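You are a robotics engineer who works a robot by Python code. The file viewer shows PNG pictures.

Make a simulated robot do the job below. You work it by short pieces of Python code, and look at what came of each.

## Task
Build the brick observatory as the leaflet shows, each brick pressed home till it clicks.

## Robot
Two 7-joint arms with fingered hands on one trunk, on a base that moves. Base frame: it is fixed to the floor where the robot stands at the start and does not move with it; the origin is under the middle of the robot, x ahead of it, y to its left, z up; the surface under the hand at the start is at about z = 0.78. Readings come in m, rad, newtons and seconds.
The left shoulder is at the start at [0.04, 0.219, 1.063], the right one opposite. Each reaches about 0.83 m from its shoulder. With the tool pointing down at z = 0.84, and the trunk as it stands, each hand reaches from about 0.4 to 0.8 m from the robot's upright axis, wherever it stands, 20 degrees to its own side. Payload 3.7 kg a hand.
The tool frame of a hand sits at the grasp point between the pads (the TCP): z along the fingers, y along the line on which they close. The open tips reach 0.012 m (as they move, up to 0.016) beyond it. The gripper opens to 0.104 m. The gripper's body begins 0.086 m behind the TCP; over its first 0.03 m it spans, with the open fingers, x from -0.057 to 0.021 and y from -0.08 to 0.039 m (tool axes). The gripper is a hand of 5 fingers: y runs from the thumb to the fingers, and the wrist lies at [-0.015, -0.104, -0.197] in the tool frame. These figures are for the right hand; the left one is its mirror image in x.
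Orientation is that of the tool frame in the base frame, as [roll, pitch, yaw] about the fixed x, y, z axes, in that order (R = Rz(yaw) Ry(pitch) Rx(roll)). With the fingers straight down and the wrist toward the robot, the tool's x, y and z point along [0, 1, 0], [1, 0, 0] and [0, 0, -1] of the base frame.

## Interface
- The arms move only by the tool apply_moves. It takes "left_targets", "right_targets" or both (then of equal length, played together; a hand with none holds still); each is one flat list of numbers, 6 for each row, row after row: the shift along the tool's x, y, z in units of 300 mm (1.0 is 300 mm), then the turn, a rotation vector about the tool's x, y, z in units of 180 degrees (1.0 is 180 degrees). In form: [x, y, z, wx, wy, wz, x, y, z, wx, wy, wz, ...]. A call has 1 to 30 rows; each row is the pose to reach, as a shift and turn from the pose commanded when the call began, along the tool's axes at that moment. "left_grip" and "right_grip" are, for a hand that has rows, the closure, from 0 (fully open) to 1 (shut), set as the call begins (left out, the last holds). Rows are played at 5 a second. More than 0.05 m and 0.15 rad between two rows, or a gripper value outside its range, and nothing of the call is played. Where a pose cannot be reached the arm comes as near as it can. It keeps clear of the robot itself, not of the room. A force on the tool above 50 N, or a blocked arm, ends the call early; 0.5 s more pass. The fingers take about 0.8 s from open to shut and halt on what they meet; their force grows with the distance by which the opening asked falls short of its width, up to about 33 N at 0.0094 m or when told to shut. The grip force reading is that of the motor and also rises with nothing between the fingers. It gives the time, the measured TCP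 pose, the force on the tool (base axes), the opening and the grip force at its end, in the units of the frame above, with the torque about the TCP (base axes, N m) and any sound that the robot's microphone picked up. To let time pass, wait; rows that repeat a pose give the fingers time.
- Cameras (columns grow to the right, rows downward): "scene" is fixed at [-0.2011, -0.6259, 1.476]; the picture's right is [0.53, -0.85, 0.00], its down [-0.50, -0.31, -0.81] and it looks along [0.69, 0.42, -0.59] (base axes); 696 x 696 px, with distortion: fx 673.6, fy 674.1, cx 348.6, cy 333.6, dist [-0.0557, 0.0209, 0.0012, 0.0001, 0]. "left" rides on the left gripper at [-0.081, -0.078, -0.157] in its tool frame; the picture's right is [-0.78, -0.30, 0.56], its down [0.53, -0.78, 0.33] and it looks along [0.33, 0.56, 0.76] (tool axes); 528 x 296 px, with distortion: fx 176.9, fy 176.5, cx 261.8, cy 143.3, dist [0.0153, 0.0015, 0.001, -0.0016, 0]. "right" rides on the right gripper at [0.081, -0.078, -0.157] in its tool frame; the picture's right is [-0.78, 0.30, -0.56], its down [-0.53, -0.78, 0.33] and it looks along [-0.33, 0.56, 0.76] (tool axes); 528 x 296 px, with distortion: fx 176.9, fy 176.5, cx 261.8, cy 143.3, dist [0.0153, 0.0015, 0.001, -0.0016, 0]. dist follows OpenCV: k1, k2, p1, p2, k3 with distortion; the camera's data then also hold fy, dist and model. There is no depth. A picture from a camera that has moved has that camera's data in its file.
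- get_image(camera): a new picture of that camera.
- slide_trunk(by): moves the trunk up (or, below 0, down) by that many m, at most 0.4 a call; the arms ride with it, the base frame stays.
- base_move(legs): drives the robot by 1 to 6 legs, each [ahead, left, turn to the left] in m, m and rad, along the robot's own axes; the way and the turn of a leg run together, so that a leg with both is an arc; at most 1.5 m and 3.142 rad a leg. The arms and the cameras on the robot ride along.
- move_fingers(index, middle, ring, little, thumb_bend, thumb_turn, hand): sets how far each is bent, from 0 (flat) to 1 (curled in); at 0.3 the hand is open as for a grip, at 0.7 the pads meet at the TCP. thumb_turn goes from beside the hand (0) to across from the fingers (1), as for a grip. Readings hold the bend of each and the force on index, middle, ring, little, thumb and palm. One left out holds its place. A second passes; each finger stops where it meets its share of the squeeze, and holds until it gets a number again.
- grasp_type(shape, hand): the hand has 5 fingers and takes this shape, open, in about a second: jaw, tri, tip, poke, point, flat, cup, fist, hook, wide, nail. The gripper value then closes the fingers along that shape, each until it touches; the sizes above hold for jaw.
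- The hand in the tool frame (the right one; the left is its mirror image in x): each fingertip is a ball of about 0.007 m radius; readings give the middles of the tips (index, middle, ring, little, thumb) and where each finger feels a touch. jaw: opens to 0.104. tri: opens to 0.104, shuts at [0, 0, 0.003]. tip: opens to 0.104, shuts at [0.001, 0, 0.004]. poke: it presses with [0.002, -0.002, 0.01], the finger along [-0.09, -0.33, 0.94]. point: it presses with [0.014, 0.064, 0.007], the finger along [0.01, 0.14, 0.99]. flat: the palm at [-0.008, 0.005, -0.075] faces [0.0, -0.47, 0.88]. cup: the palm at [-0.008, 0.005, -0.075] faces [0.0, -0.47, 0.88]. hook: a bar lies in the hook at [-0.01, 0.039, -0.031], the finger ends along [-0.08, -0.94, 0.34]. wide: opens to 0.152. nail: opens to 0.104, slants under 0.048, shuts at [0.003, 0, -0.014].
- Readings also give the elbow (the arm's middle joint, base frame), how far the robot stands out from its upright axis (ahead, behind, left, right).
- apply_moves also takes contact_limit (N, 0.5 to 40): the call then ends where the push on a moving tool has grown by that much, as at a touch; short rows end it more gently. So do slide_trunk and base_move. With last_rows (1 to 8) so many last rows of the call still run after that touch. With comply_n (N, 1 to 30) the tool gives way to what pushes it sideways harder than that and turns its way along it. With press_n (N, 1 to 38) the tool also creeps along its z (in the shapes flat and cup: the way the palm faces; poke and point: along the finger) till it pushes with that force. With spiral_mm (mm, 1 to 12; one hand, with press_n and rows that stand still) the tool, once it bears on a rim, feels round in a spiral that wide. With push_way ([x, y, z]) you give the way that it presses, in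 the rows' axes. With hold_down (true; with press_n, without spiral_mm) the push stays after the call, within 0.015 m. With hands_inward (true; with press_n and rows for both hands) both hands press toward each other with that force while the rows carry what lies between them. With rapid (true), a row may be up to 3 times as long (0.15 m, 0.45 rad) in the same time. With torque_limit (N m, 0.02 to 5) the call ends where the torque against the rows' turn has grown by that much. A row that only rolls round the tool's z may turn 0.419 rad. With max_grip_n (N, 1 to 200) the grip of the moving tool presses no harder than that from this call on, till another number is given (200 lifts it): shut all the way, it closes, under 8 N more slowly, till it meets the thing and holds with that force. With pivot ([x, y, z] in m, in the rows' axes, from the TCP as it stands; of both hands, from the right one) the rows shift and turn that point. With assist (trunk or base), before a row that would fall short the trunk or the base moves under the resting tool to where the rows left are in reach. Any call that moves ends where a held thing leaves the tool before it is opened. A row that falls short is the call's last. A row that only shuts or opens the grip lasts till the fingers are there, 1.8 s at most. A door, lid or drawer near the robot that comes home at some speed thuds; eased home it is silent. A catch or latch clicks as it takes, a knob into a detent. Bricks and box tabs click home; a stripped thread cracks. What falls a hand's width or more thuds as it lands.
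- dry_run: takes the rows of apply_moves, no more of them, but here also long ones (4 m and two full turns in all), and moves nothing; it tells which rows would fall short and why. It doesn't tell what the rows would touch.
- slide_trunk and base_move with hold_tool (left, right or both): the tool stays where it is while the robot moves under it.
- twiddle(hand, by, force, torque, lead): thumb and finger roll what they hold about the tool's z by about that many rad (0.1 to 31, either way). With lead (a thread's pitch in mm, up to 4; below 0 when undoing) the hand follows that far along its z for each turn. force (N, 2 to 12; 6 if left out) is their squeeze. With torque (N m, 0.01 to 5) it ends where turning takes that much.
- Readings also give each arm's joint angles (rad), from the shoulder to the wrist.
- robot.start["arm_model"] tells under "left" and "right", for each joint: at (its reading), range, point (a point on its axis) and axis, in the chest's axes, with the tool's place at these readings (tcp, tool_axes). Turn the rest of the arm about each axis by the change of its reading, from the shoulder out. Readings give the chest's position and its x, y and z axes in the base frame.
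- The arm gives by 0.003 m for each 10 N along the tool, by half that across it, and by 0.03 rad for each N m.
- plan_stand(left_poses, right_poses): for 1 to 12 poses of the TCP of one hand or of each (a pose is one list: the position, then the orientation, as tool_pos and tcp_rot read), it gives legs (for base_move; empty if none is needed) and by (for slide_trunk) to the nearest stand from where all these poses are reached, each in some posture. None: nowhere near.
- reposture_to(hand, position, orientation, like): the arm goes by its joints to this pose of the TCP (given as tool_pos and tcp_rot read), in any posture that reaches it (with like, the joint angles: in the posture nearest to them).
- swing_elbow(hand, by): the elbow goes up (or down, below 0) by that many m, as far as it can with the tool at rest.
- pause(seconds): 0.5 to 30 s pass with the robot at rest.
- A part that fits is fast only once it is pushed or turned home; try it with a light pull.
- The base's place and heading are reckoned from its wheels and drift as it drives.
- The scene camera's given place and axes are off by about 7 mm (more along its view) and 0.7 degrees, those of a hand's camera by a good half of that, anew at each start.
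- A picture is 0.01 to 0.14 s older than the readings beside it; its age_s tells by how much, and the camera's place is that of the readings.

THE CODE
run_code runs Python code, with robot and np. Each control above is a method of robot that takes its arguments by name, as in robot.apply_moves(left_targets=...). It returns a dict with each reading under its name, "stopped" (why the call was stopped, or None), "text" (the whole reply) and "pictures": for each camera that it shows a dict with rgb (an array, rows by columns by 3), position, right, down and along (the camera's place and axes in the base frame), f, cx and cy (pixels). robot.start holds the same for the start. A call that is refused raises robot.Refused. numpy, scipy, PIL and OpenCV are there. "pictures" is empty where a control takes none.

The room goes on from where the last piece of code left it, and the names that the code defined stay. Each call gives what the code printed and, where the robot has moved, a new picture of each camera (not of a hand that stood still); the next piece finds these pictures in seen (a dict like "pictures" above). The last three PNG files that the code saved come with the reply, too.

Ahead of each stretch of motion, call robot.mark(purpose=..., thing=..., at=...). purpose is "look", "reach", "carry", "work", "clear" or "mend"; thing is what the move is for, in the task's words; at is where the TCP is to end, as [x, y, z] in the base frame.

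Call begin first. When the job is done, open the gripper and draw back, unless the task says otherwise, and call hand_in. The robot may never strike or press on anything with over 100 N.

Request:
begin()

```text
The code runs in /workdir/runs/start0.
time: 0.0
left_tool_pos: [0.5005, 0.0028, 1.0744]
left_tcp_rot: [-3.139, 0.0, 1.571]
left_wrist_force: [0.6, -0.2, 0.1]
left_torque: [0.02, 0.0, -0.01]
left_grip_width: 0.1036
left_grip_force: 0.0
left_shape: jaw
left_bend: [0.3, 0.3, 0.3, 0.3, 0.3, 0.97]
left_finger forces: [0.0, 0.0, 0.0, 0.0, 0.0, 0.0]
left_fingertips: [[-0.0052, 0.0578, 0.003], [0.0111, 0.0587, 0.0044], [0.0284, 0.0601, 0.0001], [0.0432, 0.057, -0.0186], [0.0002, -0.0597, 0.0022]]
left_joint angles: [1.733, 0.208, -1.068, 1.585, 1.07, -1.927, 1.164]
left_elbow: [0.3501, 0.2674, 1.1227]
right_tool_pos: [0.4395, -0.3591, 1.102]
right_tcp_rot: [3.141, 0.0, 1.571]
right_wrist_force: [0.7, -1.0, 0.4]
right_torque: [0.01, 0.01, 0.02]
right_grip_width: 0.1038
right_grip_force: 0.0
right_shape: jaw
right_bend: [0.3, 0.3, 0.3, 0.3, 0.3, 0.97]
right_finger forces: [0.1, 0.0, 0.0, 0.0, 0.0, 0.0]
right_fingertips: [[0.0054, 0.0581, 0.0028], [-0.0112, 0.0591, 0.0033], [-0.0279, 0.0591, 0.0005], [-0.0432, 0.0573, -0.019], [0.0, -0.0587, 0.0018]]
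right_joint angles: [1.517, 1.084, -0.607, 1.817, -1.81, 1.946, -2.608]
right_elbow: [0.2006, -0.4915, 1.0711]
trunk travel left (down, up): [-0.3, 0.171]
robot x, y, heading: [-0.0015, 0.001, -0.001]
stands out: [0.576, 0.398, 0.336, 0.572]
chest position: [0.002, -0.0034, 1.0611]
chest axes: [[1.0, 0.0, -0.0018], [0.0, 1.0, 0.0017], [0.0018, -0.0017, 1.0]]
at 0 s; pictures: scene, right, left
```

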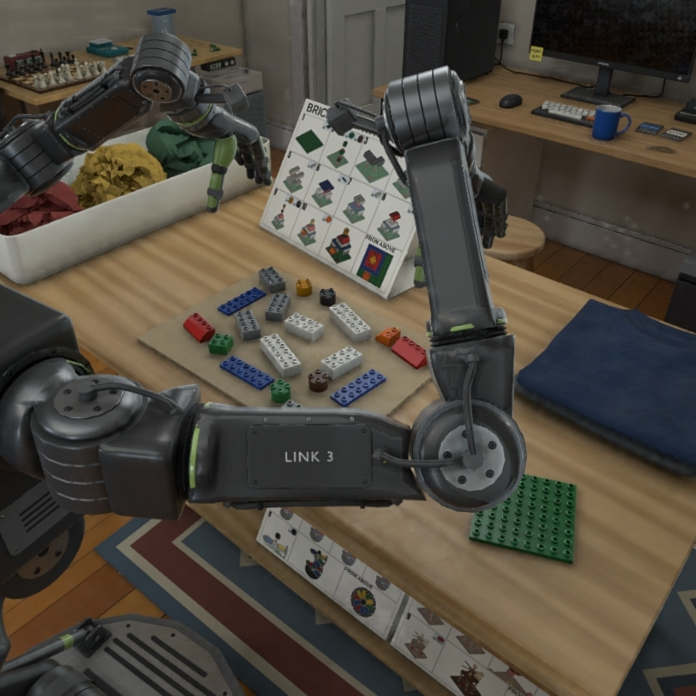

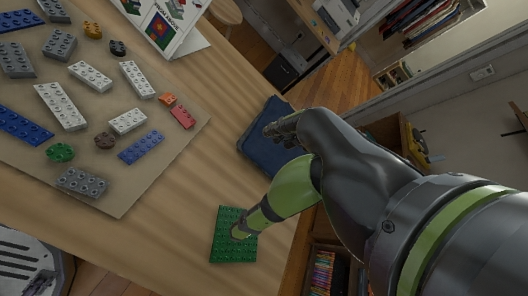

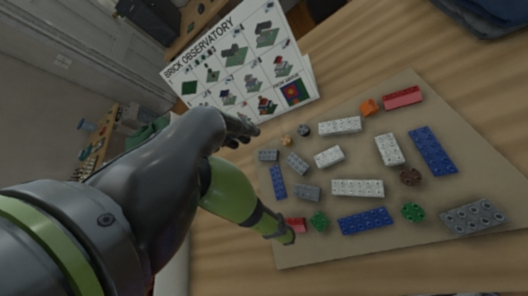

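```python
import cv2, os, json
from PIL import Image
print(robot.start.keys())
P=robot.start['pictures']
for k,v in P.items():
    print(k,{a:(b if a!='rgb' else b.shape) for a,b in v.items()})
def save(rgb,name,box=None,s=1):
    im=Image.fromarray(rgb)
    if box: im=im.crop(box)
    if s!=1: im=im.resize((int(im.width*s),int(im.height*s)),Image.LANCZOS)
    im.save(name)
save(P['scene']['rgb'],'a.png',(250,90,430,305),6)
save(P['scene']['rgb'],'b.png',(150,240,450,430),4)
save(P['left']['rgb'],'c.png',(140,0,340,140),6)
print(robot.start['arm_model'])
print([m for m in dir(robot) if not m.startswith('_')])
```

```text
dict_keys(['stopped', 'text', 'time', 'left_tool_pos', 'left_tcp_rot', 'left_wrist_force', 'left_torque', 'left_grip_width', 'left_grip_force', 'left_shape', 'left_bend', 'left_finger forces', 'left_fingertips', 'left_joint angles', 'left_elbow', 'right_tool_pos', 'right_tcp_rot', 'right_wrist_force', 'right_torque', 'right_grip_width', 'right_grip_force', 'right_shape', 'right_bend', 'right_finger forces', 'right_fingertips', 'right_joint angles', 'right_elbow', 'trunk travel left (down, up)', 'robot x, y, heading', 'stands out', 'chest position', 'chest axes', 'pictures', 'arm_model'])
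scene {'position': array([-0.2011, -0.6259,  1.476 ]), 'right': array([ 0.5254, -0.8508,  0.    ]), 'down': array([-0.5024, -0.3103, -0.807 ]), 'along': array([ 0.6866,  0.424 , -0.5905]), 'f': 673.6, 'cx': 348.6, 'cy': 333.6, 'fy': 674.1, 'dist': array([-0.0557,  0.0209,  0.0012,  0.0001,  0.    ]), 'model': 'radial', 'age_s': 0.032, 'rgb': (696, 696, 3)}
right {'position': array([ 0.3606, -0.2766,  1.2598]), 'right': array([ 0.2971, -0.7763,  0.556 ]), 'down': array([-0.7768, -0.535 , -0.3322]), 'along': array([ 0.5553, -0.3332, -0.762 ]), 'f': 176.9, 'cx': 261.8, 'cy': 143.3, 'fy': 176.5, 'dist': array([ 0.0153,  0.0015,  0.001 , -0.0016,  0.    ]), 'model': 'radial', 'age_s': 0.049, 'rgb': (296, 528, 3)}
left {'position': array([ 0.4218, -0.0784,  1.2308]), 'right': array([-0.2977, -0.7735, -0.5596]), 'down': array([-0.7764,  0.5373, -0.3296]), 'along': array([ 0.5556,  0.3363, -0.7604]), 'f': 176.9, 'cx': 261.8, 'cy': 143.3, 'fy': 176.5, 'dist': array([ 0.0153,  0.0015,  0.001 , -0.0016,  0.    ]), 'model': 'radial', 'age_s': 0.045, 'rgb': (296, 528, 3)}
{'left': {'at': [1.73398, 0.207, -1.06884, 1.58406, 1.07024, -1.92615, 1.16431], 'range': [[-1.15192, 2.96706], [-0.40143, 2.56563], [-2.56563, 2.56563], [0.03491, 2.51327], [-2.86234, 2.86234], [-2.00713, 2.00713], [-3.00197, 3.00197]], 'point': [[0.0381, 0.1524, 0.0004], [0.0381, 0.2209, 0.0003], [0.13, 0.2405, 0.0155], [0.3463, 0.269, 0.0613], [0.3737, 0.1924, 0.1118], [0.3908, 0.0212, 0.212], [0.424, 0.0211, 0.1681]], 'axis': [[0.0, -1.0, 0.0017], [-0.1642, 0.0017, 0.9864], [-0.9654, -0.2058, -0.1603], [0.2415, -0.4722, -0.8478], [-0.0859, 0.8598, -0.5034], [-0.7321, -0.3972, -0.5534], [-0.6036, 0.0018, 0.7973]], 'slides': [False, False, False, False, False, False, False], 'tcp': [0.4957, 0.0057, 0.015], 'tool_axes':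 [[-0.0004, 1.0, -0.0026], [1.0, 0.0004, 0.0022], [0.0022, -0.0026, -1.0]]}, 'right': {'at': [1.51739, 1.0835, -0.60825, 1.81671, -1.80973, 1.94657, -2.607], 'range': [[-1.15192, 2.96706], [-0.40143, 2.56563], [-2.56563, 2.56563], [0.03491, 2.51327], [-2.86234, 2.86234], [-2.00713, 2.00713], [-3.00197, 3.00197]], 'point': [[0.0381, -0.1488, 0.0009], [0.0381, -0.2174, 0.001], [0.0826, -0.3014, -0.0011], [0.1974, -0.4923, 0.0097], [0.2481, -0.4635, 0.0857], [0.331, -0.3688, 0.24], [0.3643, -0.3689, 0.1961]], 'axis': [[0.0, -1.0, 0.0017], [-0.0516, -0.0017, -0.9987], [0.4676, -0.8837, -0.0227], [-0.6947, -0.3832, 0.6087], [0.4163, 0.4758, 0.7747], [-0.4055, 0.8599, -0.3102], [0.6042, -0.0025, -0.7968]], 'slides': [False, False, False, False, False, False, False], 'tcp': [0.4361, -0.3544, 0.043], 'tool_axes': [[0.0006, 1.0, -0.0027], [1.0, -0.0006, 0.003], [0.003, -0.0027, -1.0]]}}
['Refused', 'start']
at 0 s; pictures: a.png, b.png, c.png
```

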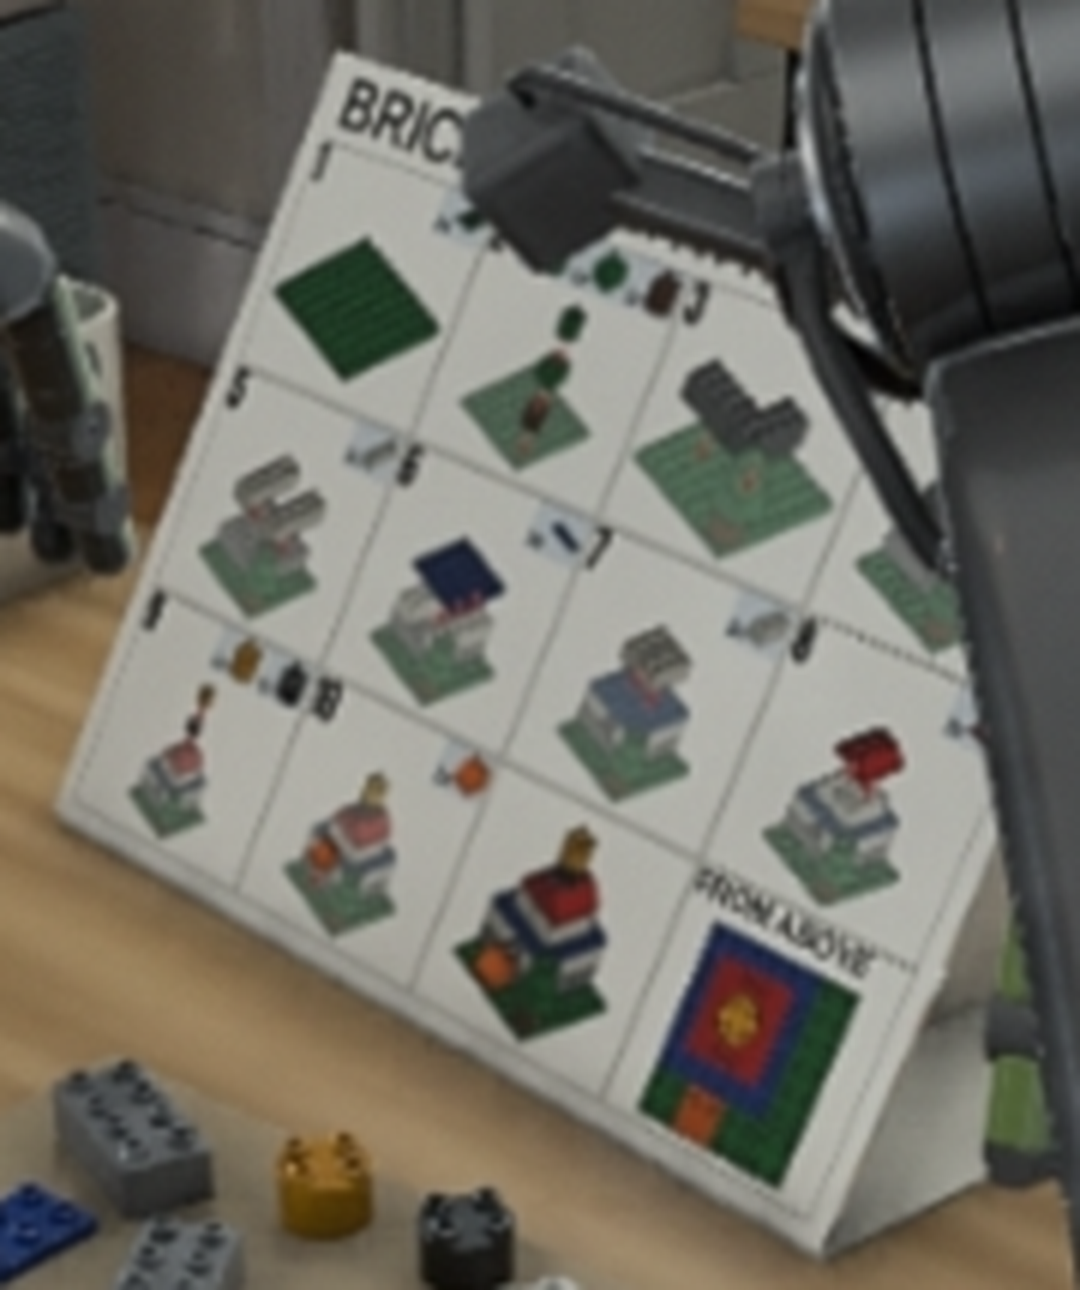

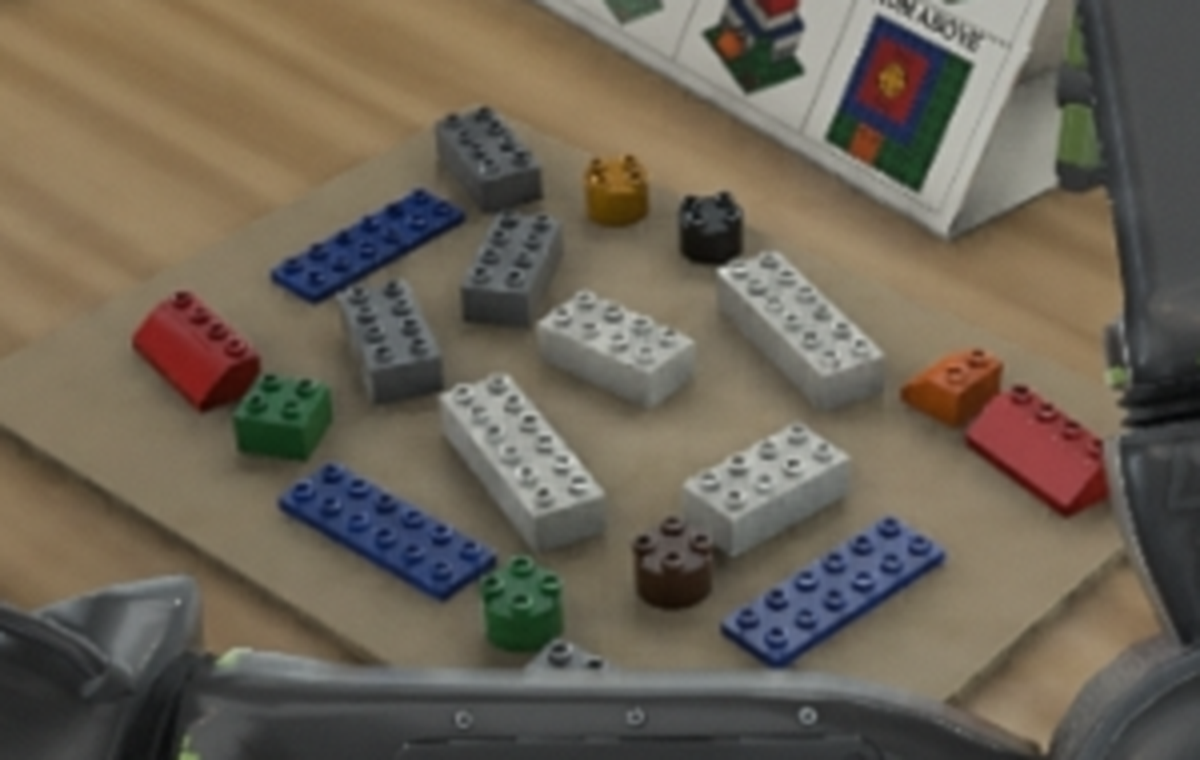

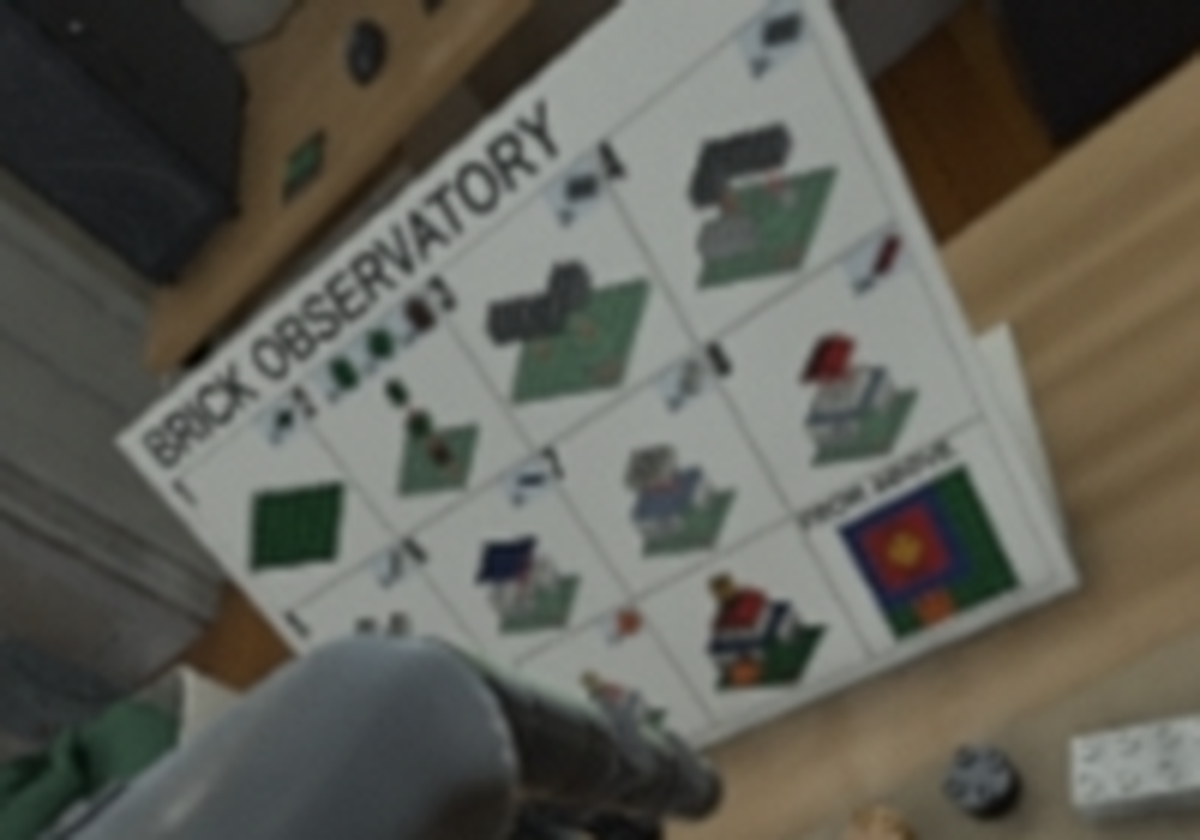

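```python
from scipy.spatial.transform import Rotation as Rot
def Kof(c): return np.array([[c['f'],0,c['cx']],[0,c['fy'],c['cy']],[0,0,1.]])
def Rof(c):
    R=np.array([c['right'],c['down'],c['along']],float)
    U,_,Vt=np.linalg.svd(R); return U@Vt
def proj(c,X):
    X=np.atleast_2d(np.array(X,float))
    Xc=(X-c['position'])@Rof(c).T
    p,_=cv2.projectPoints(Xc.reshape(-1,1,3),np.zeros(3),np.zeros(3),Kof(c),np.array(c['dist'],float))
    return p.reshape(-1,2)
def ray(c,uv):
    uv=np.atleast_2d(np.array(uv,float))
    n=cv2.undistortPoints(uv.reshape(-1,1,2),Kof(c),np.array(c['dist'],float)).reshape(-1,2)
    d=np.c_[n,np.ones(len(n))]@Rof(c)
    return d/np.linalg.norm(d,axis=1,keepdims=True)
def onz(c,uv,z):
    d=ray(c,uv); t=(z-c['position'][2])/d[:,2]
    return c['position']+d*t[:,None]
def tri(obs):
    A=np.zeros((3,3));b=np.zeros(3)
    for c,uv in obs:
        d=ray(c,uv)[0]; M=np.eye(3)-np.outer(d,d); A+=M; b+=M@c['position']
    X=np.linalg.solve(A,b)
    return X,[np.round(proj(c,X)[0]-uv,1) for c,uv in obs]
def ortho(c,x0,x1,y0,y1,z,res=0.0005,interp=cv2.INTER_CUBIC):
    # picture up = +x, left = +y
    xs=np.arange(x1,x0,-res); ys=np.arange(y1,y0,-res)
    X,Y=np.meshgrid(xs,ys,indexing='ij')
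    p=proj(c,np.c_[X.ravel(),Y.ravel(),np.full(X.size,z)]).astype(np.float32).reshape(X.shape+(2,))
    return cv2.remap(c['rgb'],p[...,0],p[...,1],interp)
np.set_printoptions(precision=4,suppress=True,linewidth=150)
S0,L0,R0=P['scene'],P['left'],P['right']
print('plate',onz(S0,[[470,540],[574,562],[577,479],[522,475]],0.785))
print('plate R',onz(R0,[[209,263],[256,262],[216,205]],0.785))
# leaflet corners
print('BL',onz(S0,[[259.5,224.5]],0.78),'BR',onz(S0,[[387,298]],0.78))
print('TL',tri([(S0,np.array([250+338/6,90+50/6])),(L0,np.array([140+115/6,440/6]))]))
print('BR',tri([(S0,np.array([250+820/6,90+1255/6])),(L0,np.array([140+1078/6,585/6]))]))
ims=[ortho(c,0.25,0.75,-0.55,0.2,0.79,0.0007) for c in (S0,L0,R0)]
for i,n in zip(ims,'abc'): Image.fromarray(i).save(n+'.png')
```

```text
plate [[ 0.3155 -0.4824  0.785 ]
 [ 0.3509 -0.602   0.785 ]
 [ 0.482  -0.5665  0.785 ]
 [ 0.45   -0.5001  0.785 ]]
plate R [[ 0.3388 -0.4682  0.785 ]
 [ 0.374  -0.5921  0.785 ]
 [ 0.4577 -0.4252  0.785 ]]
BL [[0.8569 0.2636 0.78  ]] BR [[ 0.743  -0.1281  0.78  ]]
TL (array([1.0378, 0.2557, 1.0324]), [array([-2.3, -6.6]), array([5.1, 1.5])])
BR (array([ 0.7878, -0.1075,  0.7486]), [array([ 1.7, -1.4]), array([0.1, 1.4])])
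at 0 s; pictures: a.png, b.png, c.png
```

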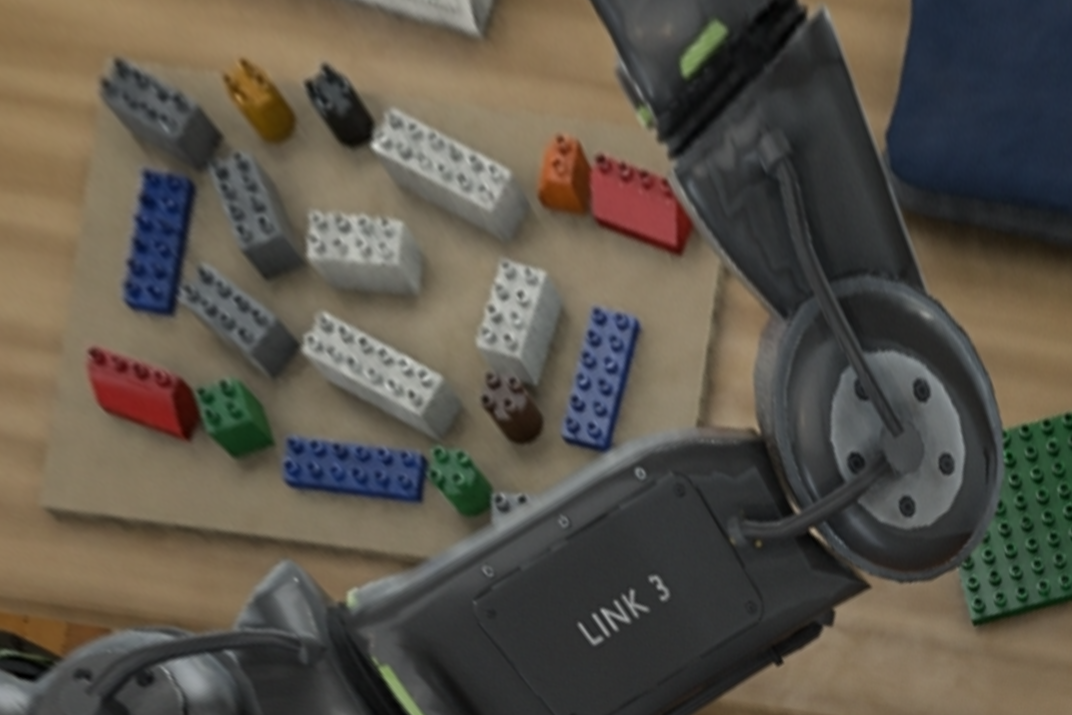

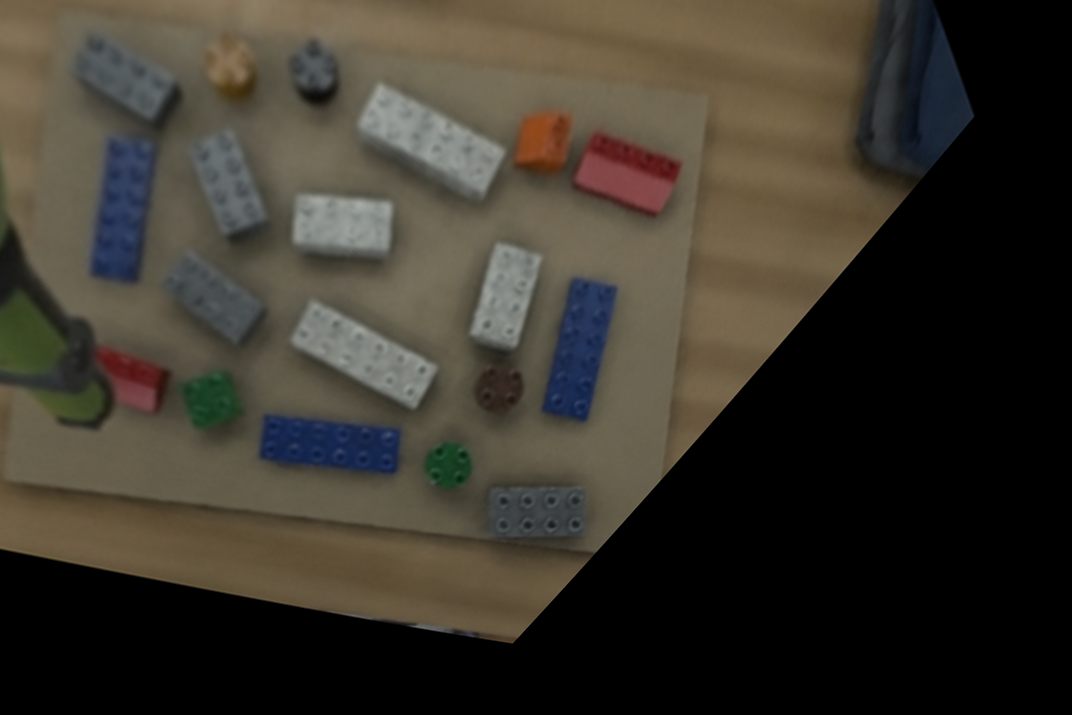

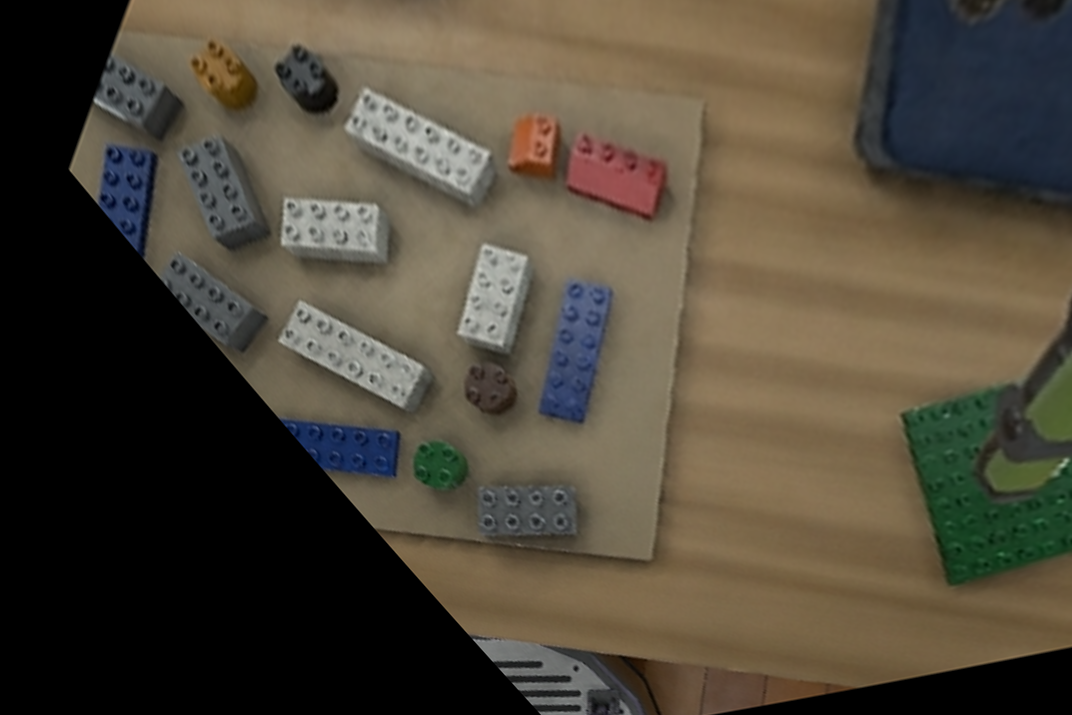

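```python
from scipy.optimize import least_squares
obsS={'TL':(250+338/6,90+50/6),'BL':(250+55/6,90+808/6),'BR':(250+820/6,90+1250/6)}
obsL={'TL':(140+115/6,440/6),'BR':(140+1078/6,585/6)}
def leafpts(p,uv):
    x,y,yaw,tilt,W,H=p[:6]
    e1=np.array([np.sin(yaw),-np.cos(yaw),0]); n=np.array([np.cos(yaw),np.sin(yaw),0])
    e2=n*np.sin(tilt)+np.array([0,0,np.cos(tilt)])
    uv=np.atleast_2d(uv)
    return np.array([x,y,0.781])+uv[:,:1]*W*e1+uv[:,1:]*H*e2
cn={'TL':(0,1),'BL':(0,0),'BR':(1,0),'TR':(1,1)}
def res(p):
    r=[]
    for k,v in obsS.items(): r+=list((proj(S0,leafpts(p,cn[k]))[0]+p[6:8]-np.array(v)+0.5))
    for k,v in obsL.items(): r+=list((proj(L0,leafpts(p,cn[k]))[0]-np.array(v)+0.5))
    r+=list(p[6:8]/8)
    return np.array(r)
f=least_squares(res,[0.85,0.26,-0.28,0.4,0.4,0.3,0,0]); print(f.x,f.fun)
LP=f.x
print(leafpts(LP,[cn[k] for k in cn]))
def leafimg(c,p,w=1500,off=(0,0),box=(0,1,0,1)):
    h=int(w*p[5]*(box[3]-box[2])/p[4]/(box[1]-box[0]))
    U,V=np.meshgrid(np.linspace(box[0],box[1],w),np.linspace(box[3],box[2],h))
    q=(proj(c,leafpts(p,np.c_[U.ravel(),V.ravel()]))+off).astype(np.float32).reshape(h,w,2)
    return cv2.remap(c['rgb'],q[...,0],q[...,1],cv2.INTER_LANCZOS4)
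Image.fromarray(leafimg(S0,LP,off=LP[6:8])).save('a.png')
Image.fromarray(leafimg(L0,LP)).save('b.png')
save(R0['rgb'],'c.png',None,3)
```

```text
[ 0.8984  0.3055 -0.2992  0.5207  0.4302  0.3029  2.4515 11.299 ] [-0.3319 -0.8917 -0.0297 -0.0452  0.3233  0.7604  1.2811  0.1376 -0.7848  0.1101  0.3064  1.4124]
[[ 1.0424  0.2611  1.0438]
 [ 0.8984  0.3055  0.781 ]
 [ 0.7716 -0.1056  0.781 ]
 [ 0.9156 -0.15    1.0438]]
at 0 s; pictures: a.png, b.png, c.png
```

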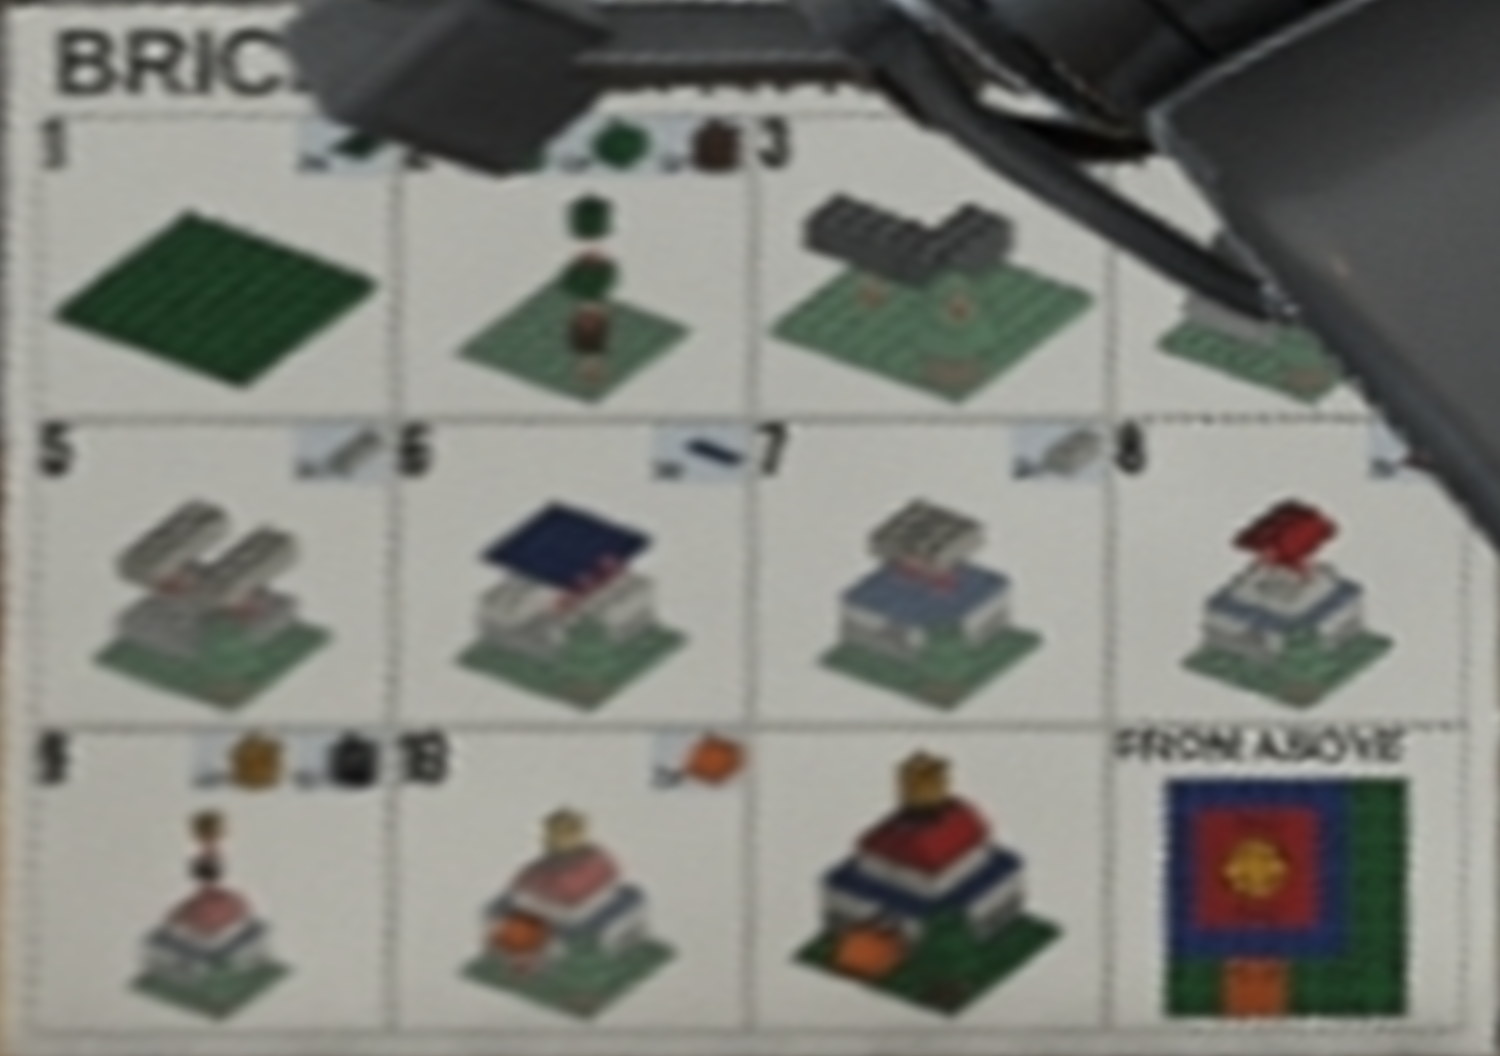

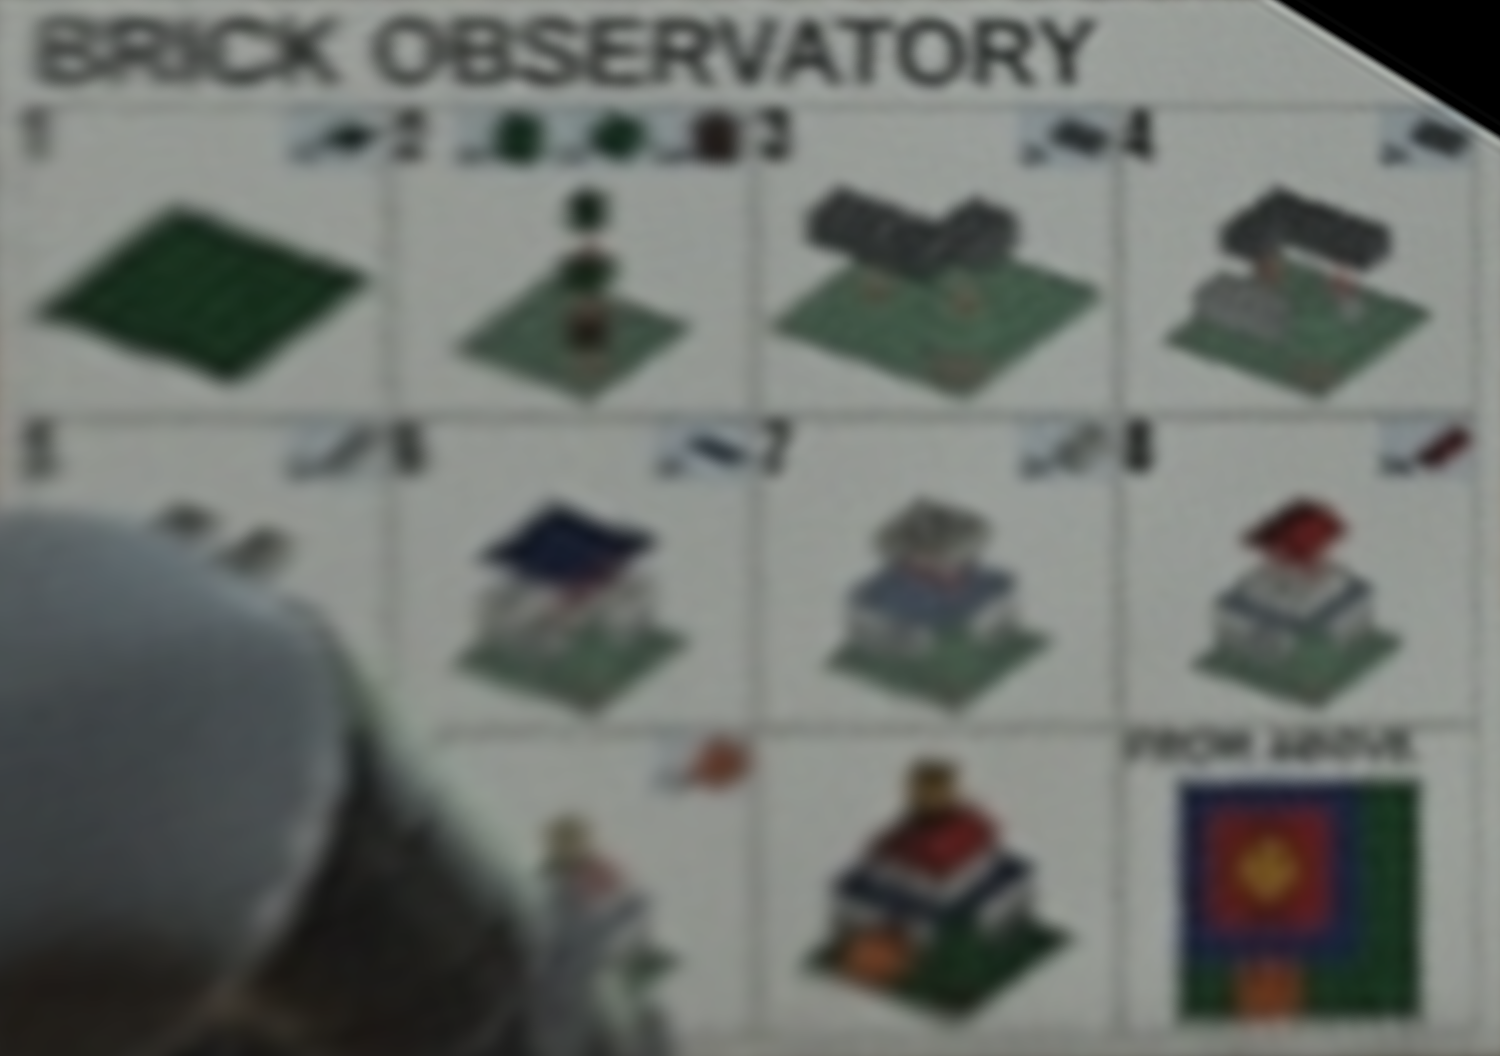

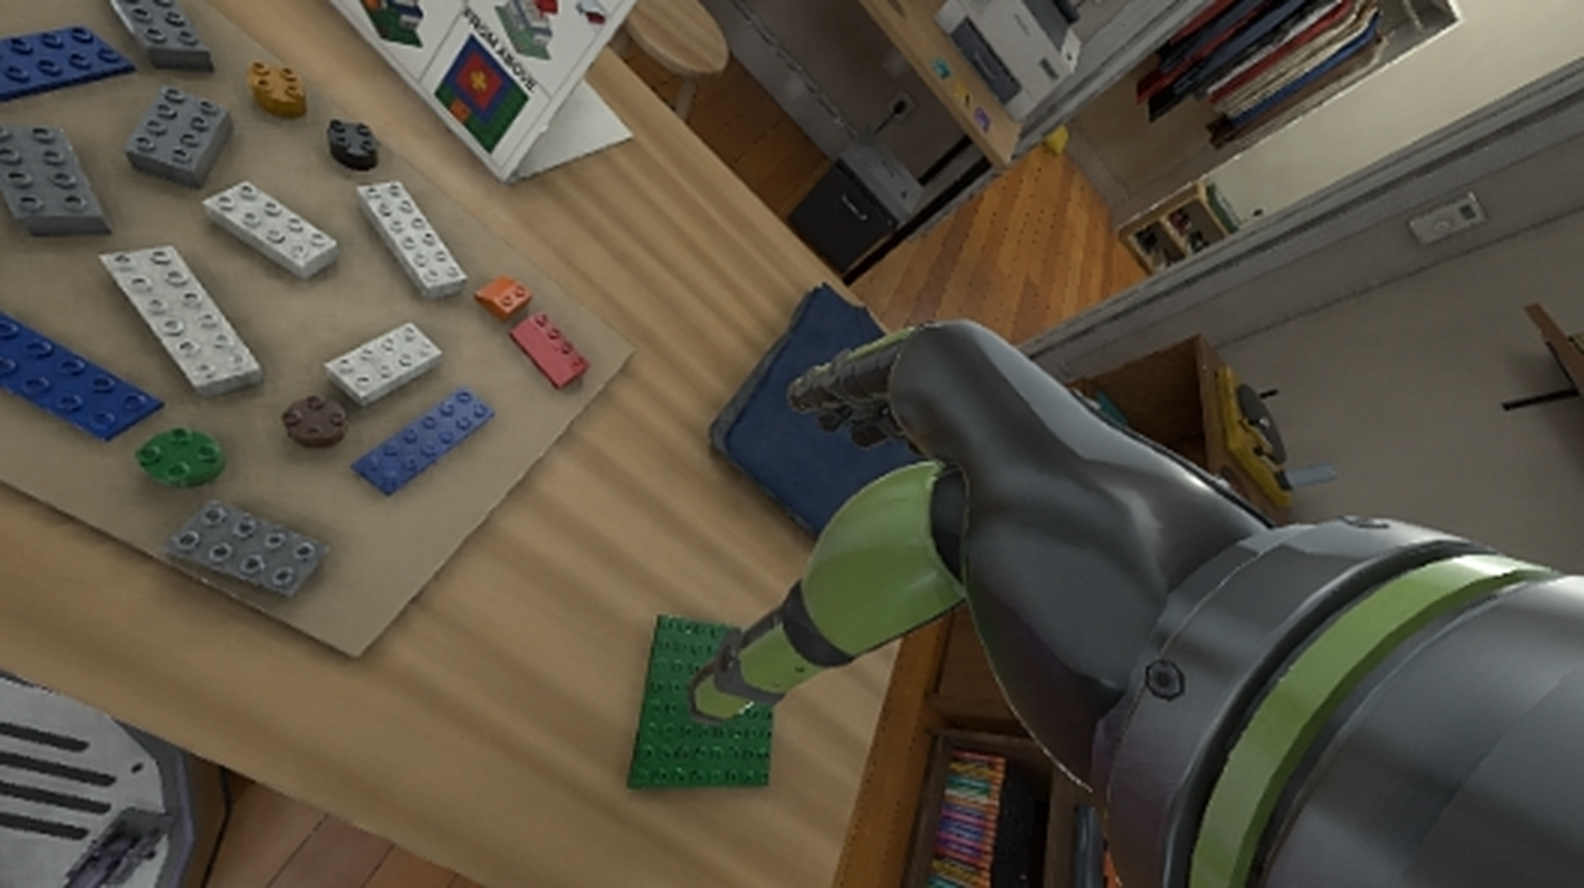

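```python
AM=robot.start['arm_model']
ST=dict(robot.start)
def Rm(rpy): return Rot.from_euler('xyz',rpy).as_matrix()
def fk(hand,q,chest=None):
    m=AM[hand]; R=np.eye(3); t=np.zeros(3); pts=[]; axs=[]
    for i in range(7):
        a=np.array(m['axis'][i]); a=a/np.linalg.norm(a); p=np.array(m['point'][i])
        pts.append(R@p+t); axs.append(R@a)
        Ri=Rot.from_rotvec(a*(q[i]-m['at'][i])).as_matrix()
        t=t+R@(p-Ri@p); R=R@Ri
    cp=np.array(ST['chest position']) if chest is None else np.array(chest); C=np.array(ST['chest axes']).T
    T=np.array(m['tool_axes']).T; U,_,Vt=np.linalg.svd(T); T=U@Vt
    return cp+C@(R@np.array(m['tcp'])+t), C@R@T, cp+np.array(pts)@C.T, np.array(axs)@C.T
def ik(hand,pos,R,q0,chest=None,it=60):
    q=np.array(q0,float); rg=np.array(AM[hand]['range'])
    for k in range(it):
        p,Rc,pts,axs=fk(hand,q,chest)
        e=np.r_[pos-p,0.25*Rot.from_matrix(R@Rc.T).as_rotvec()]
        if np.linalg.norm(e)<2e-4: break
        J=np.r_[np.cross(axs,p-pts).T,0.25*axs.T]
        act=np.ones(7,bool)
        for _ in range(3):
            Ja=J*act; dq=Ja.T@np.linalg.solve(Ja@Ja.T+1e-4*np.eye(6),e)
            bad=((q<=rg[:,0]+0.021)&(dq<0))|((q>=rg[:,1]-0.021)&(dq>0))
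            if not bad.any(): break
            act&=~bad
        dq*=min(1,0.3/np.abs(dq).max()); q=np.clip(q+dq,rg[:,0]+0.02,rg[:,1]-0.02)
    return q,np.linalg.norm(e)
for h in ('left','right'):
    p,R,pts,_=fk(h,ST[h+'_joint angles']); print(p,ST[h+'_tool_pos'],pts[3],pts[5])
# nominal camera mounts
MNT={}
for h,c in (('left',L0),('right',R0)):
    Rt=Rm(ST[h+'_tcp_rot']); MNT[h]=(Rt.T@(c['position']-np.array(ST[h+'_tool_pos'])), Rof(c)@Rt); print(MNT[h])
def camat(h,pos,R):
    c=dict(P[h]); c['position']=pos+R@MNT[h][0]; A=MNT[h][1]@R.T; c['right'],c['down'],c['along']=A; return c
maskL=np.zeros((296,528),np.uint8)
cv2.fillPoly(maskL,[np.array([[0,170],[90,170],[150,130],[185,103],[220,103],[265,122],[262,142],[240,155],[262,195],[300,228],[298,250],[270,245],[200,215],[170,270],[160,296],[0,296]])],1)
e1=leafpts(LP,[1,0])[0]-leafpts(LP,[0,0])[0]; e2=leafpts(LP,[0,1])[0]-leafpts(LP,[0,0])[0]
nl=np.cross(e1,e2); nl/=np.linalg.norm(nl); print(nl)
dist=cv2.distanceTransform(1-np.pad(maskL,1,constant_values=1),cv2.DIST_L2,5)[1:-1,1:-1]
handpts=np.array([[x,y,z] for x in(-0.024,0.058) for y in(-0.068,0.074) for z in(0.011,-0.129)])
rng=np.random.default_rng(0)
def score(pos,R,uvs):
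    c=camat('left',pos,R); X=leafpts(LP,uvs)
    Xc=(X-c['position'])@Rof(c).T
    if (Xc[:,2]<0.03).any(): return -1e4
    def pr(X):
        Xc=(X-c['position'])@Rof(c).T; return Xc[:,:2]/Xc[:,2:]*177+[261.8,143.3]
    p=pr(X); J=np.stack([pr(X+e1/np.linalg.norm(e1)*1e-3)-p,pr(X+e2/np.linalg.norm(e2)*1e-3)-p],-1)
    s=np.linalg.svd(J,compute_uv=False)[:,1]
    pc=np.clip(p,0,[527,295]); d=dist[pc[:,1].astype(int),pc[:,0].astype(int)]-np.linalg.norm(p-pc,axis=1)
    pen=np.maximum(0,10-d).sum()*0.05
    H=pos+handpts@R.T
    pen+=np.maximum(0,0.06-((H-leafpts(LP,[0,0]))@nl)).sum()*100+np.maximum(0,0.87-H[:,2]).sum()*100
    ang=np.linalg.norm(Rot.from_matrix(R@Rm(ST['left_tcp_rot']).T).as_rotvec())
    return 0.5*s.min()+0.5*s.mean()-pen-0.15*ang
def search(uvs):
    best=None
    for tr in range(4):
        x=np.r_[0.62,0.15,1.0,0,-0.5,0.3]+rng.normal(0,1,6)*[.03,.05,.03,.3,.3,.3]; 
        F=lambda x:score(x[:3],Rot.from_rotvec(x[3:]).as_matrix()@Rm(ST['left_tcp_rot']),uvs)
        fx=F(x)
        for k in range(3000):
            y=x+rng.normal(0,1,6)*np.r_[.02,.02,.02,.12,.12,.12]*rng.choice([1,.3,.1]); fy=F(y)
            if fy>fx: x,fx=y,fy
        R=Rot.from_rotvec(x[3:]).as_matrix()@Rm(ST['left_tcp_rot'])
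        q,e=ik('left',x[:3],R,ST['left_joint angles'])
        print(x,fx,e,q)
uvA=[[u,v] for u in(0.28,0.5,0.72,0.96) for v in (0.35,0.6,0.87)]
search(uvA)
print()
uvB=[[u,v] for u in(0.05,0.28,0.5,0.72,0.96) for v in (0.04,0.35,0.6,0.87)]
search(uvB)
```

```text
[0.4977 0.0028 1.075 ] [0.5005, 0.0028, 1.0744] [0.3484 0.2658 1.1219] [0.3933 0.0179 1.2723]
[ 0.4382 -0.3581  1.103 ] [0.4395, -0.3591, 1.102] [ 0.1993 -0.4958  1.0696] [ 0.3331 -0.3728  1.3   ]
(array([-0.0812, -0.0791, -0.1562]), array([[-0.7734, -0.2964,  0.5604],
       [ 0.5374, -0.7754,  0.3316],
       [ 0.3362,  0.5576,  0.759 ]]))
(array([ 0.0825, -0.0788, -0.1578]), array([[-0.7764,  0.2972, -0.5558],
       [-0.5349, -0.7771,  0.3317],
       [-0.3333,  0.5548,  0.7623]]))
[-0.8289  0.2557  0.4975]
[ 0.8355  0.1989  0.9598 -0.3957 -0.3774 -0.0184] 0.5454442740389852 0.03311680012523352 [ 1.5071  0.2413 -1.138   0.3549  1.5211 -0.6158  0.0229]
[ 0.8277  0.2228  0.9381 -0.4718 -0.4119 -0.0405] 0.5405988624503062 0.028034515371471315 [ 1.5156  0.1669 -0.8648  0.0549  1.7016 -0.6378 -0.4456]
[ 0.7801  0.212   0.9203 -0.5858 -0.1661  0.127 ] 0.5060353292785044 6.176840349803702e-05 [ 1.4463  0.2899 -0.8094  0.3716  1.3157 -0.8574  0.1747]
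[ 0.8426  0.1878  0.9789 -0.329  -0.344  -0.0297] 0.5389065082736585 0.04889949306279276 [ 1.6029  0.0762 -1.1004  0.0549  1.5409 -0.6749 -0.1507]

[ 0.8119  0.3098  0.949  -0.4981 -0.3629 -0.1169] 0.4277943661570872 0.04932458591302515 [ 1.5343  0.3093 -0.7156  0.0549  1.6728 -0.8555 -0.6106]
[ 0.7986  0.2749  1.0527 -0.2517 -0.2606 -0.0485] 0.36397193687547486 0.032145352307612486 [ 1.7687  0.2116 -0.9702  0.0712  1.3461 -0.9512 -0.2093]
[ 0.8151  0.2918  1.0352 -0.3103 -0.2871 -0.1269] 0.3799311185699858 0.05189799978187569 [ 1.6263  0.3602 -0.9283  0.3549  1.3947 -0.9463 -0.1963]
[ 0.7178  0.2368  1.0259 -0.2667 -0.3322  0.1753] 0.3267907576882194 3.7499648181219746e-06 [ 1.4685  0.6061 -0.9749  1.2034  0.8733 -1.1238  0.7815]
at 0 s; pictures: none, as the robot has not moved
```

```python
def Rdown(phi,tilt=0,pitch=0):
    # phi: heading (deg) of tool y (thumb->fingers)
    a=np.radians(phi); y=np.array([np.cos(a),np.sin(a),0]); z=np.array([0,0,-1.]); x=np.cross(y,z)
    return np.c_[x,y,z]@Rot.from_rotvec([np.radians(pitch),0,0]).as_matrix()@Rot.from_rotvec([0,np.radians(tilt),0]).as_matrix()
CMD={h:(np.array(ST[h+'_tool_pos']),Rm(ST[h+'_tcp_rot'])) for h in('left','right')}
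def rows_of(h,poses,base=None):
    p0,Rr=CMD[h] if base is None else base
    out=[]
    for p,R in poses:
        out+=list(Rr.T@(np.array(p)-p0)/0.3)+list(Rot.from_matrix(Rr.T@R).as_rotvec()/np.pi)
    return [float(v) for v in out]
r=robot.dry_run(right_targets=rows_of('right',[([0.41,-0.52,0.9],Rdown(0)),([0.41,-0.52,0.8],Rdown(17))]))
print(r)
for name,pos in (('plate',[0.41,-0.52,0.81]),('near',[0.39,-0.17,0.8]),('mid',[0.55,-0.05,0.8]),('farL',[0.69,0.11,0.8]),('nearL',[0.48,0.1,0.8]),('farR',[0.63,-0.24,0.8])):
    s=''
    for phi in range(-165,180,15):
        ps=[(np.array(pos)+[0,0,0.1],Rdown(phi/2)),(pos,Rdown(phi))]
        t=robot.dry_run(right_targets=rows_of('right',ps))['text']
        s+=f"{phi}:{'ok' if 'short' not in t or 'no row' in t.lower() else '--'} "
    print(name,s)
print(t)
```

```text
{'stopped': None, 'text': 'right hand would fall short: row 1, 2 (row 1: joint 7 at its end (1 is at the shoulder); short by 0.012 m and 0.0 rad; another posture of the arm reaches the last pose; with assist the robot looks for a place from which the rows are in reach)\nright fingertips at the last pose, as now bent (base frame): [[0.463, -0.495, 0.798], [0.469, -0.511, 0.797], [0.474, -0.528, 0.801], [0.476, -0.542, 0.82], [0.353, -0.535, 0.799]]', 'right hand would fall short': 'row 1, 2 (row 1: joint 7 at its end (1 is at the shoulder); short by 0.012 m and 0.0 rad; another posture of the arm reaches the last pose; with assist the robot looks for a place from which the rows are in reach)', 'right fingertips at the last pose, as now bent (base frame)': [[0.463, -0.495, 0.798], [0.469, -0.511, 0.797], [0.474, -0.528, 0.801], [0.476, -0.542, 0.82], [0.353, -0.535, 0.799]], 'pictures': {}}
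plate -165:ok -150:ok -135:ok -120:ok -105:ok -90:ok -75:ok -60:ok -45:ok -30:ok -15:ok 0:-- 15:-- 30:-- 45:-- 60:-- 75:-- 90:-- 105:-- 120:-- 135:-- 150:-- 165:-- 
near -165:ok -150:ok -135:ok -120:ok -105:ok -90:ok -75:ok -60:ok -45:ok -30:ok -15:ok 0:ok 15:ok 30:ok 45:ok 60:-- 75:-- 90:-- 105:-- 120:-- 135:-- 150:-- 165:-- 
mid -165:-- -150:-- -135:-- -120:-- -105:-- -90:-- -75:-- -60:-- -45:-- -30:-- -15:-- 0:ok 15:ok 30:ok 45:ok 60:-- 75:-- 90:-- 105:-- 120:-- 135:-- 150:-- 165:-- 
farL -165:-- -150:-- -135:-- -120:-- -105:-- -90:-- -75:-- -60:-- -45:-- -30:-- -15:-- 0:-- 15:-- 30:-- 45:-- 60:-- 75:-- 90:-- 105:-- 120:-- 135:-- 150:-- 165:-- 
nearL -165:-- -150:-- -135:-- -120:-- -105:-- -90:-- -75:-- -60:ok -45:ok -30:ok -15:ok 0:ok 15:ok 30:ok 45:-- 60:-- 75:-- 90:-- 105:-- 120:-- 135:-- 150:-- 165:-- 
farR -165:-- -150:-- -135:-- -120:-- -105:ok -90:ok -75:ok -60:ok -45:ok -30:ok -15:ok 0:ok 15:ok 30:-- 45:-- 60:-- 75:-- 90:-- 105:-- 120:-- 135:-- 150:-- 165:-- 
right hand would fall short: row 1, 2 (row 1: joint 7 at its end (1 is at the shoulder); short by 0.21 m and 0.995 rad; no clear posture reaches the last pose from here; it does with the base 0.2 m ahead and 0.0 to the left; with assist the robot looks for a place from which the rows are in reach)
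right fingertips at the last pose, as now bent (base frame): [[0.572, -0.229, 0.798], [0.575, -0.212, 0.797], [0.58, -0.196, 0.801], [0.585, -0.182, 0.82], [0.686, -0.253, 0.799]]
at 0 s; pictures: scene
```

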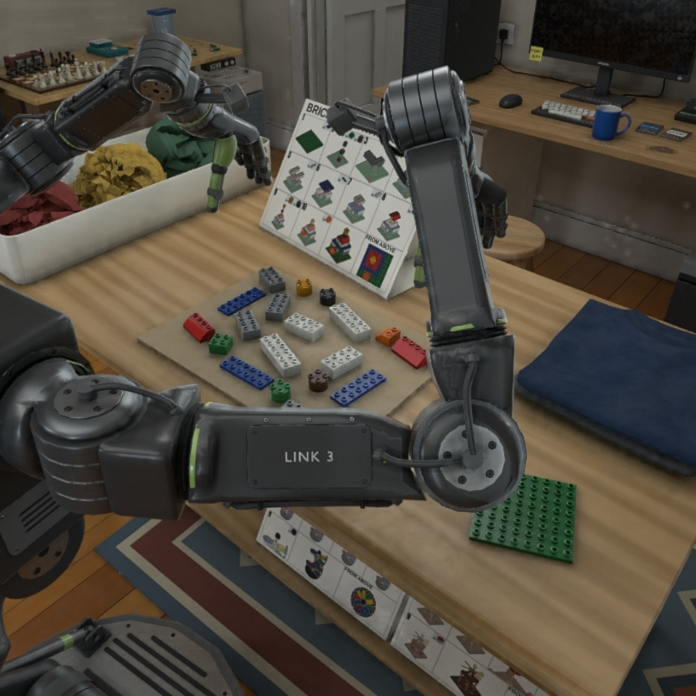

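```python
import time
print(os.cpu_count())
save(R0['rgb'],'a.png',(0,0,220,220),6)
save(S0['rgb'],'b.png',(0,400,696,696),2)
save(L0['rgb'],'c.png',(240,60,528,296),5)
try:
    import numba; print('numba')
except Exception as e: print(e)
```

```text
2
No module named 'numba'
at 0 s; pictures: a.png, b.png, c.png
```

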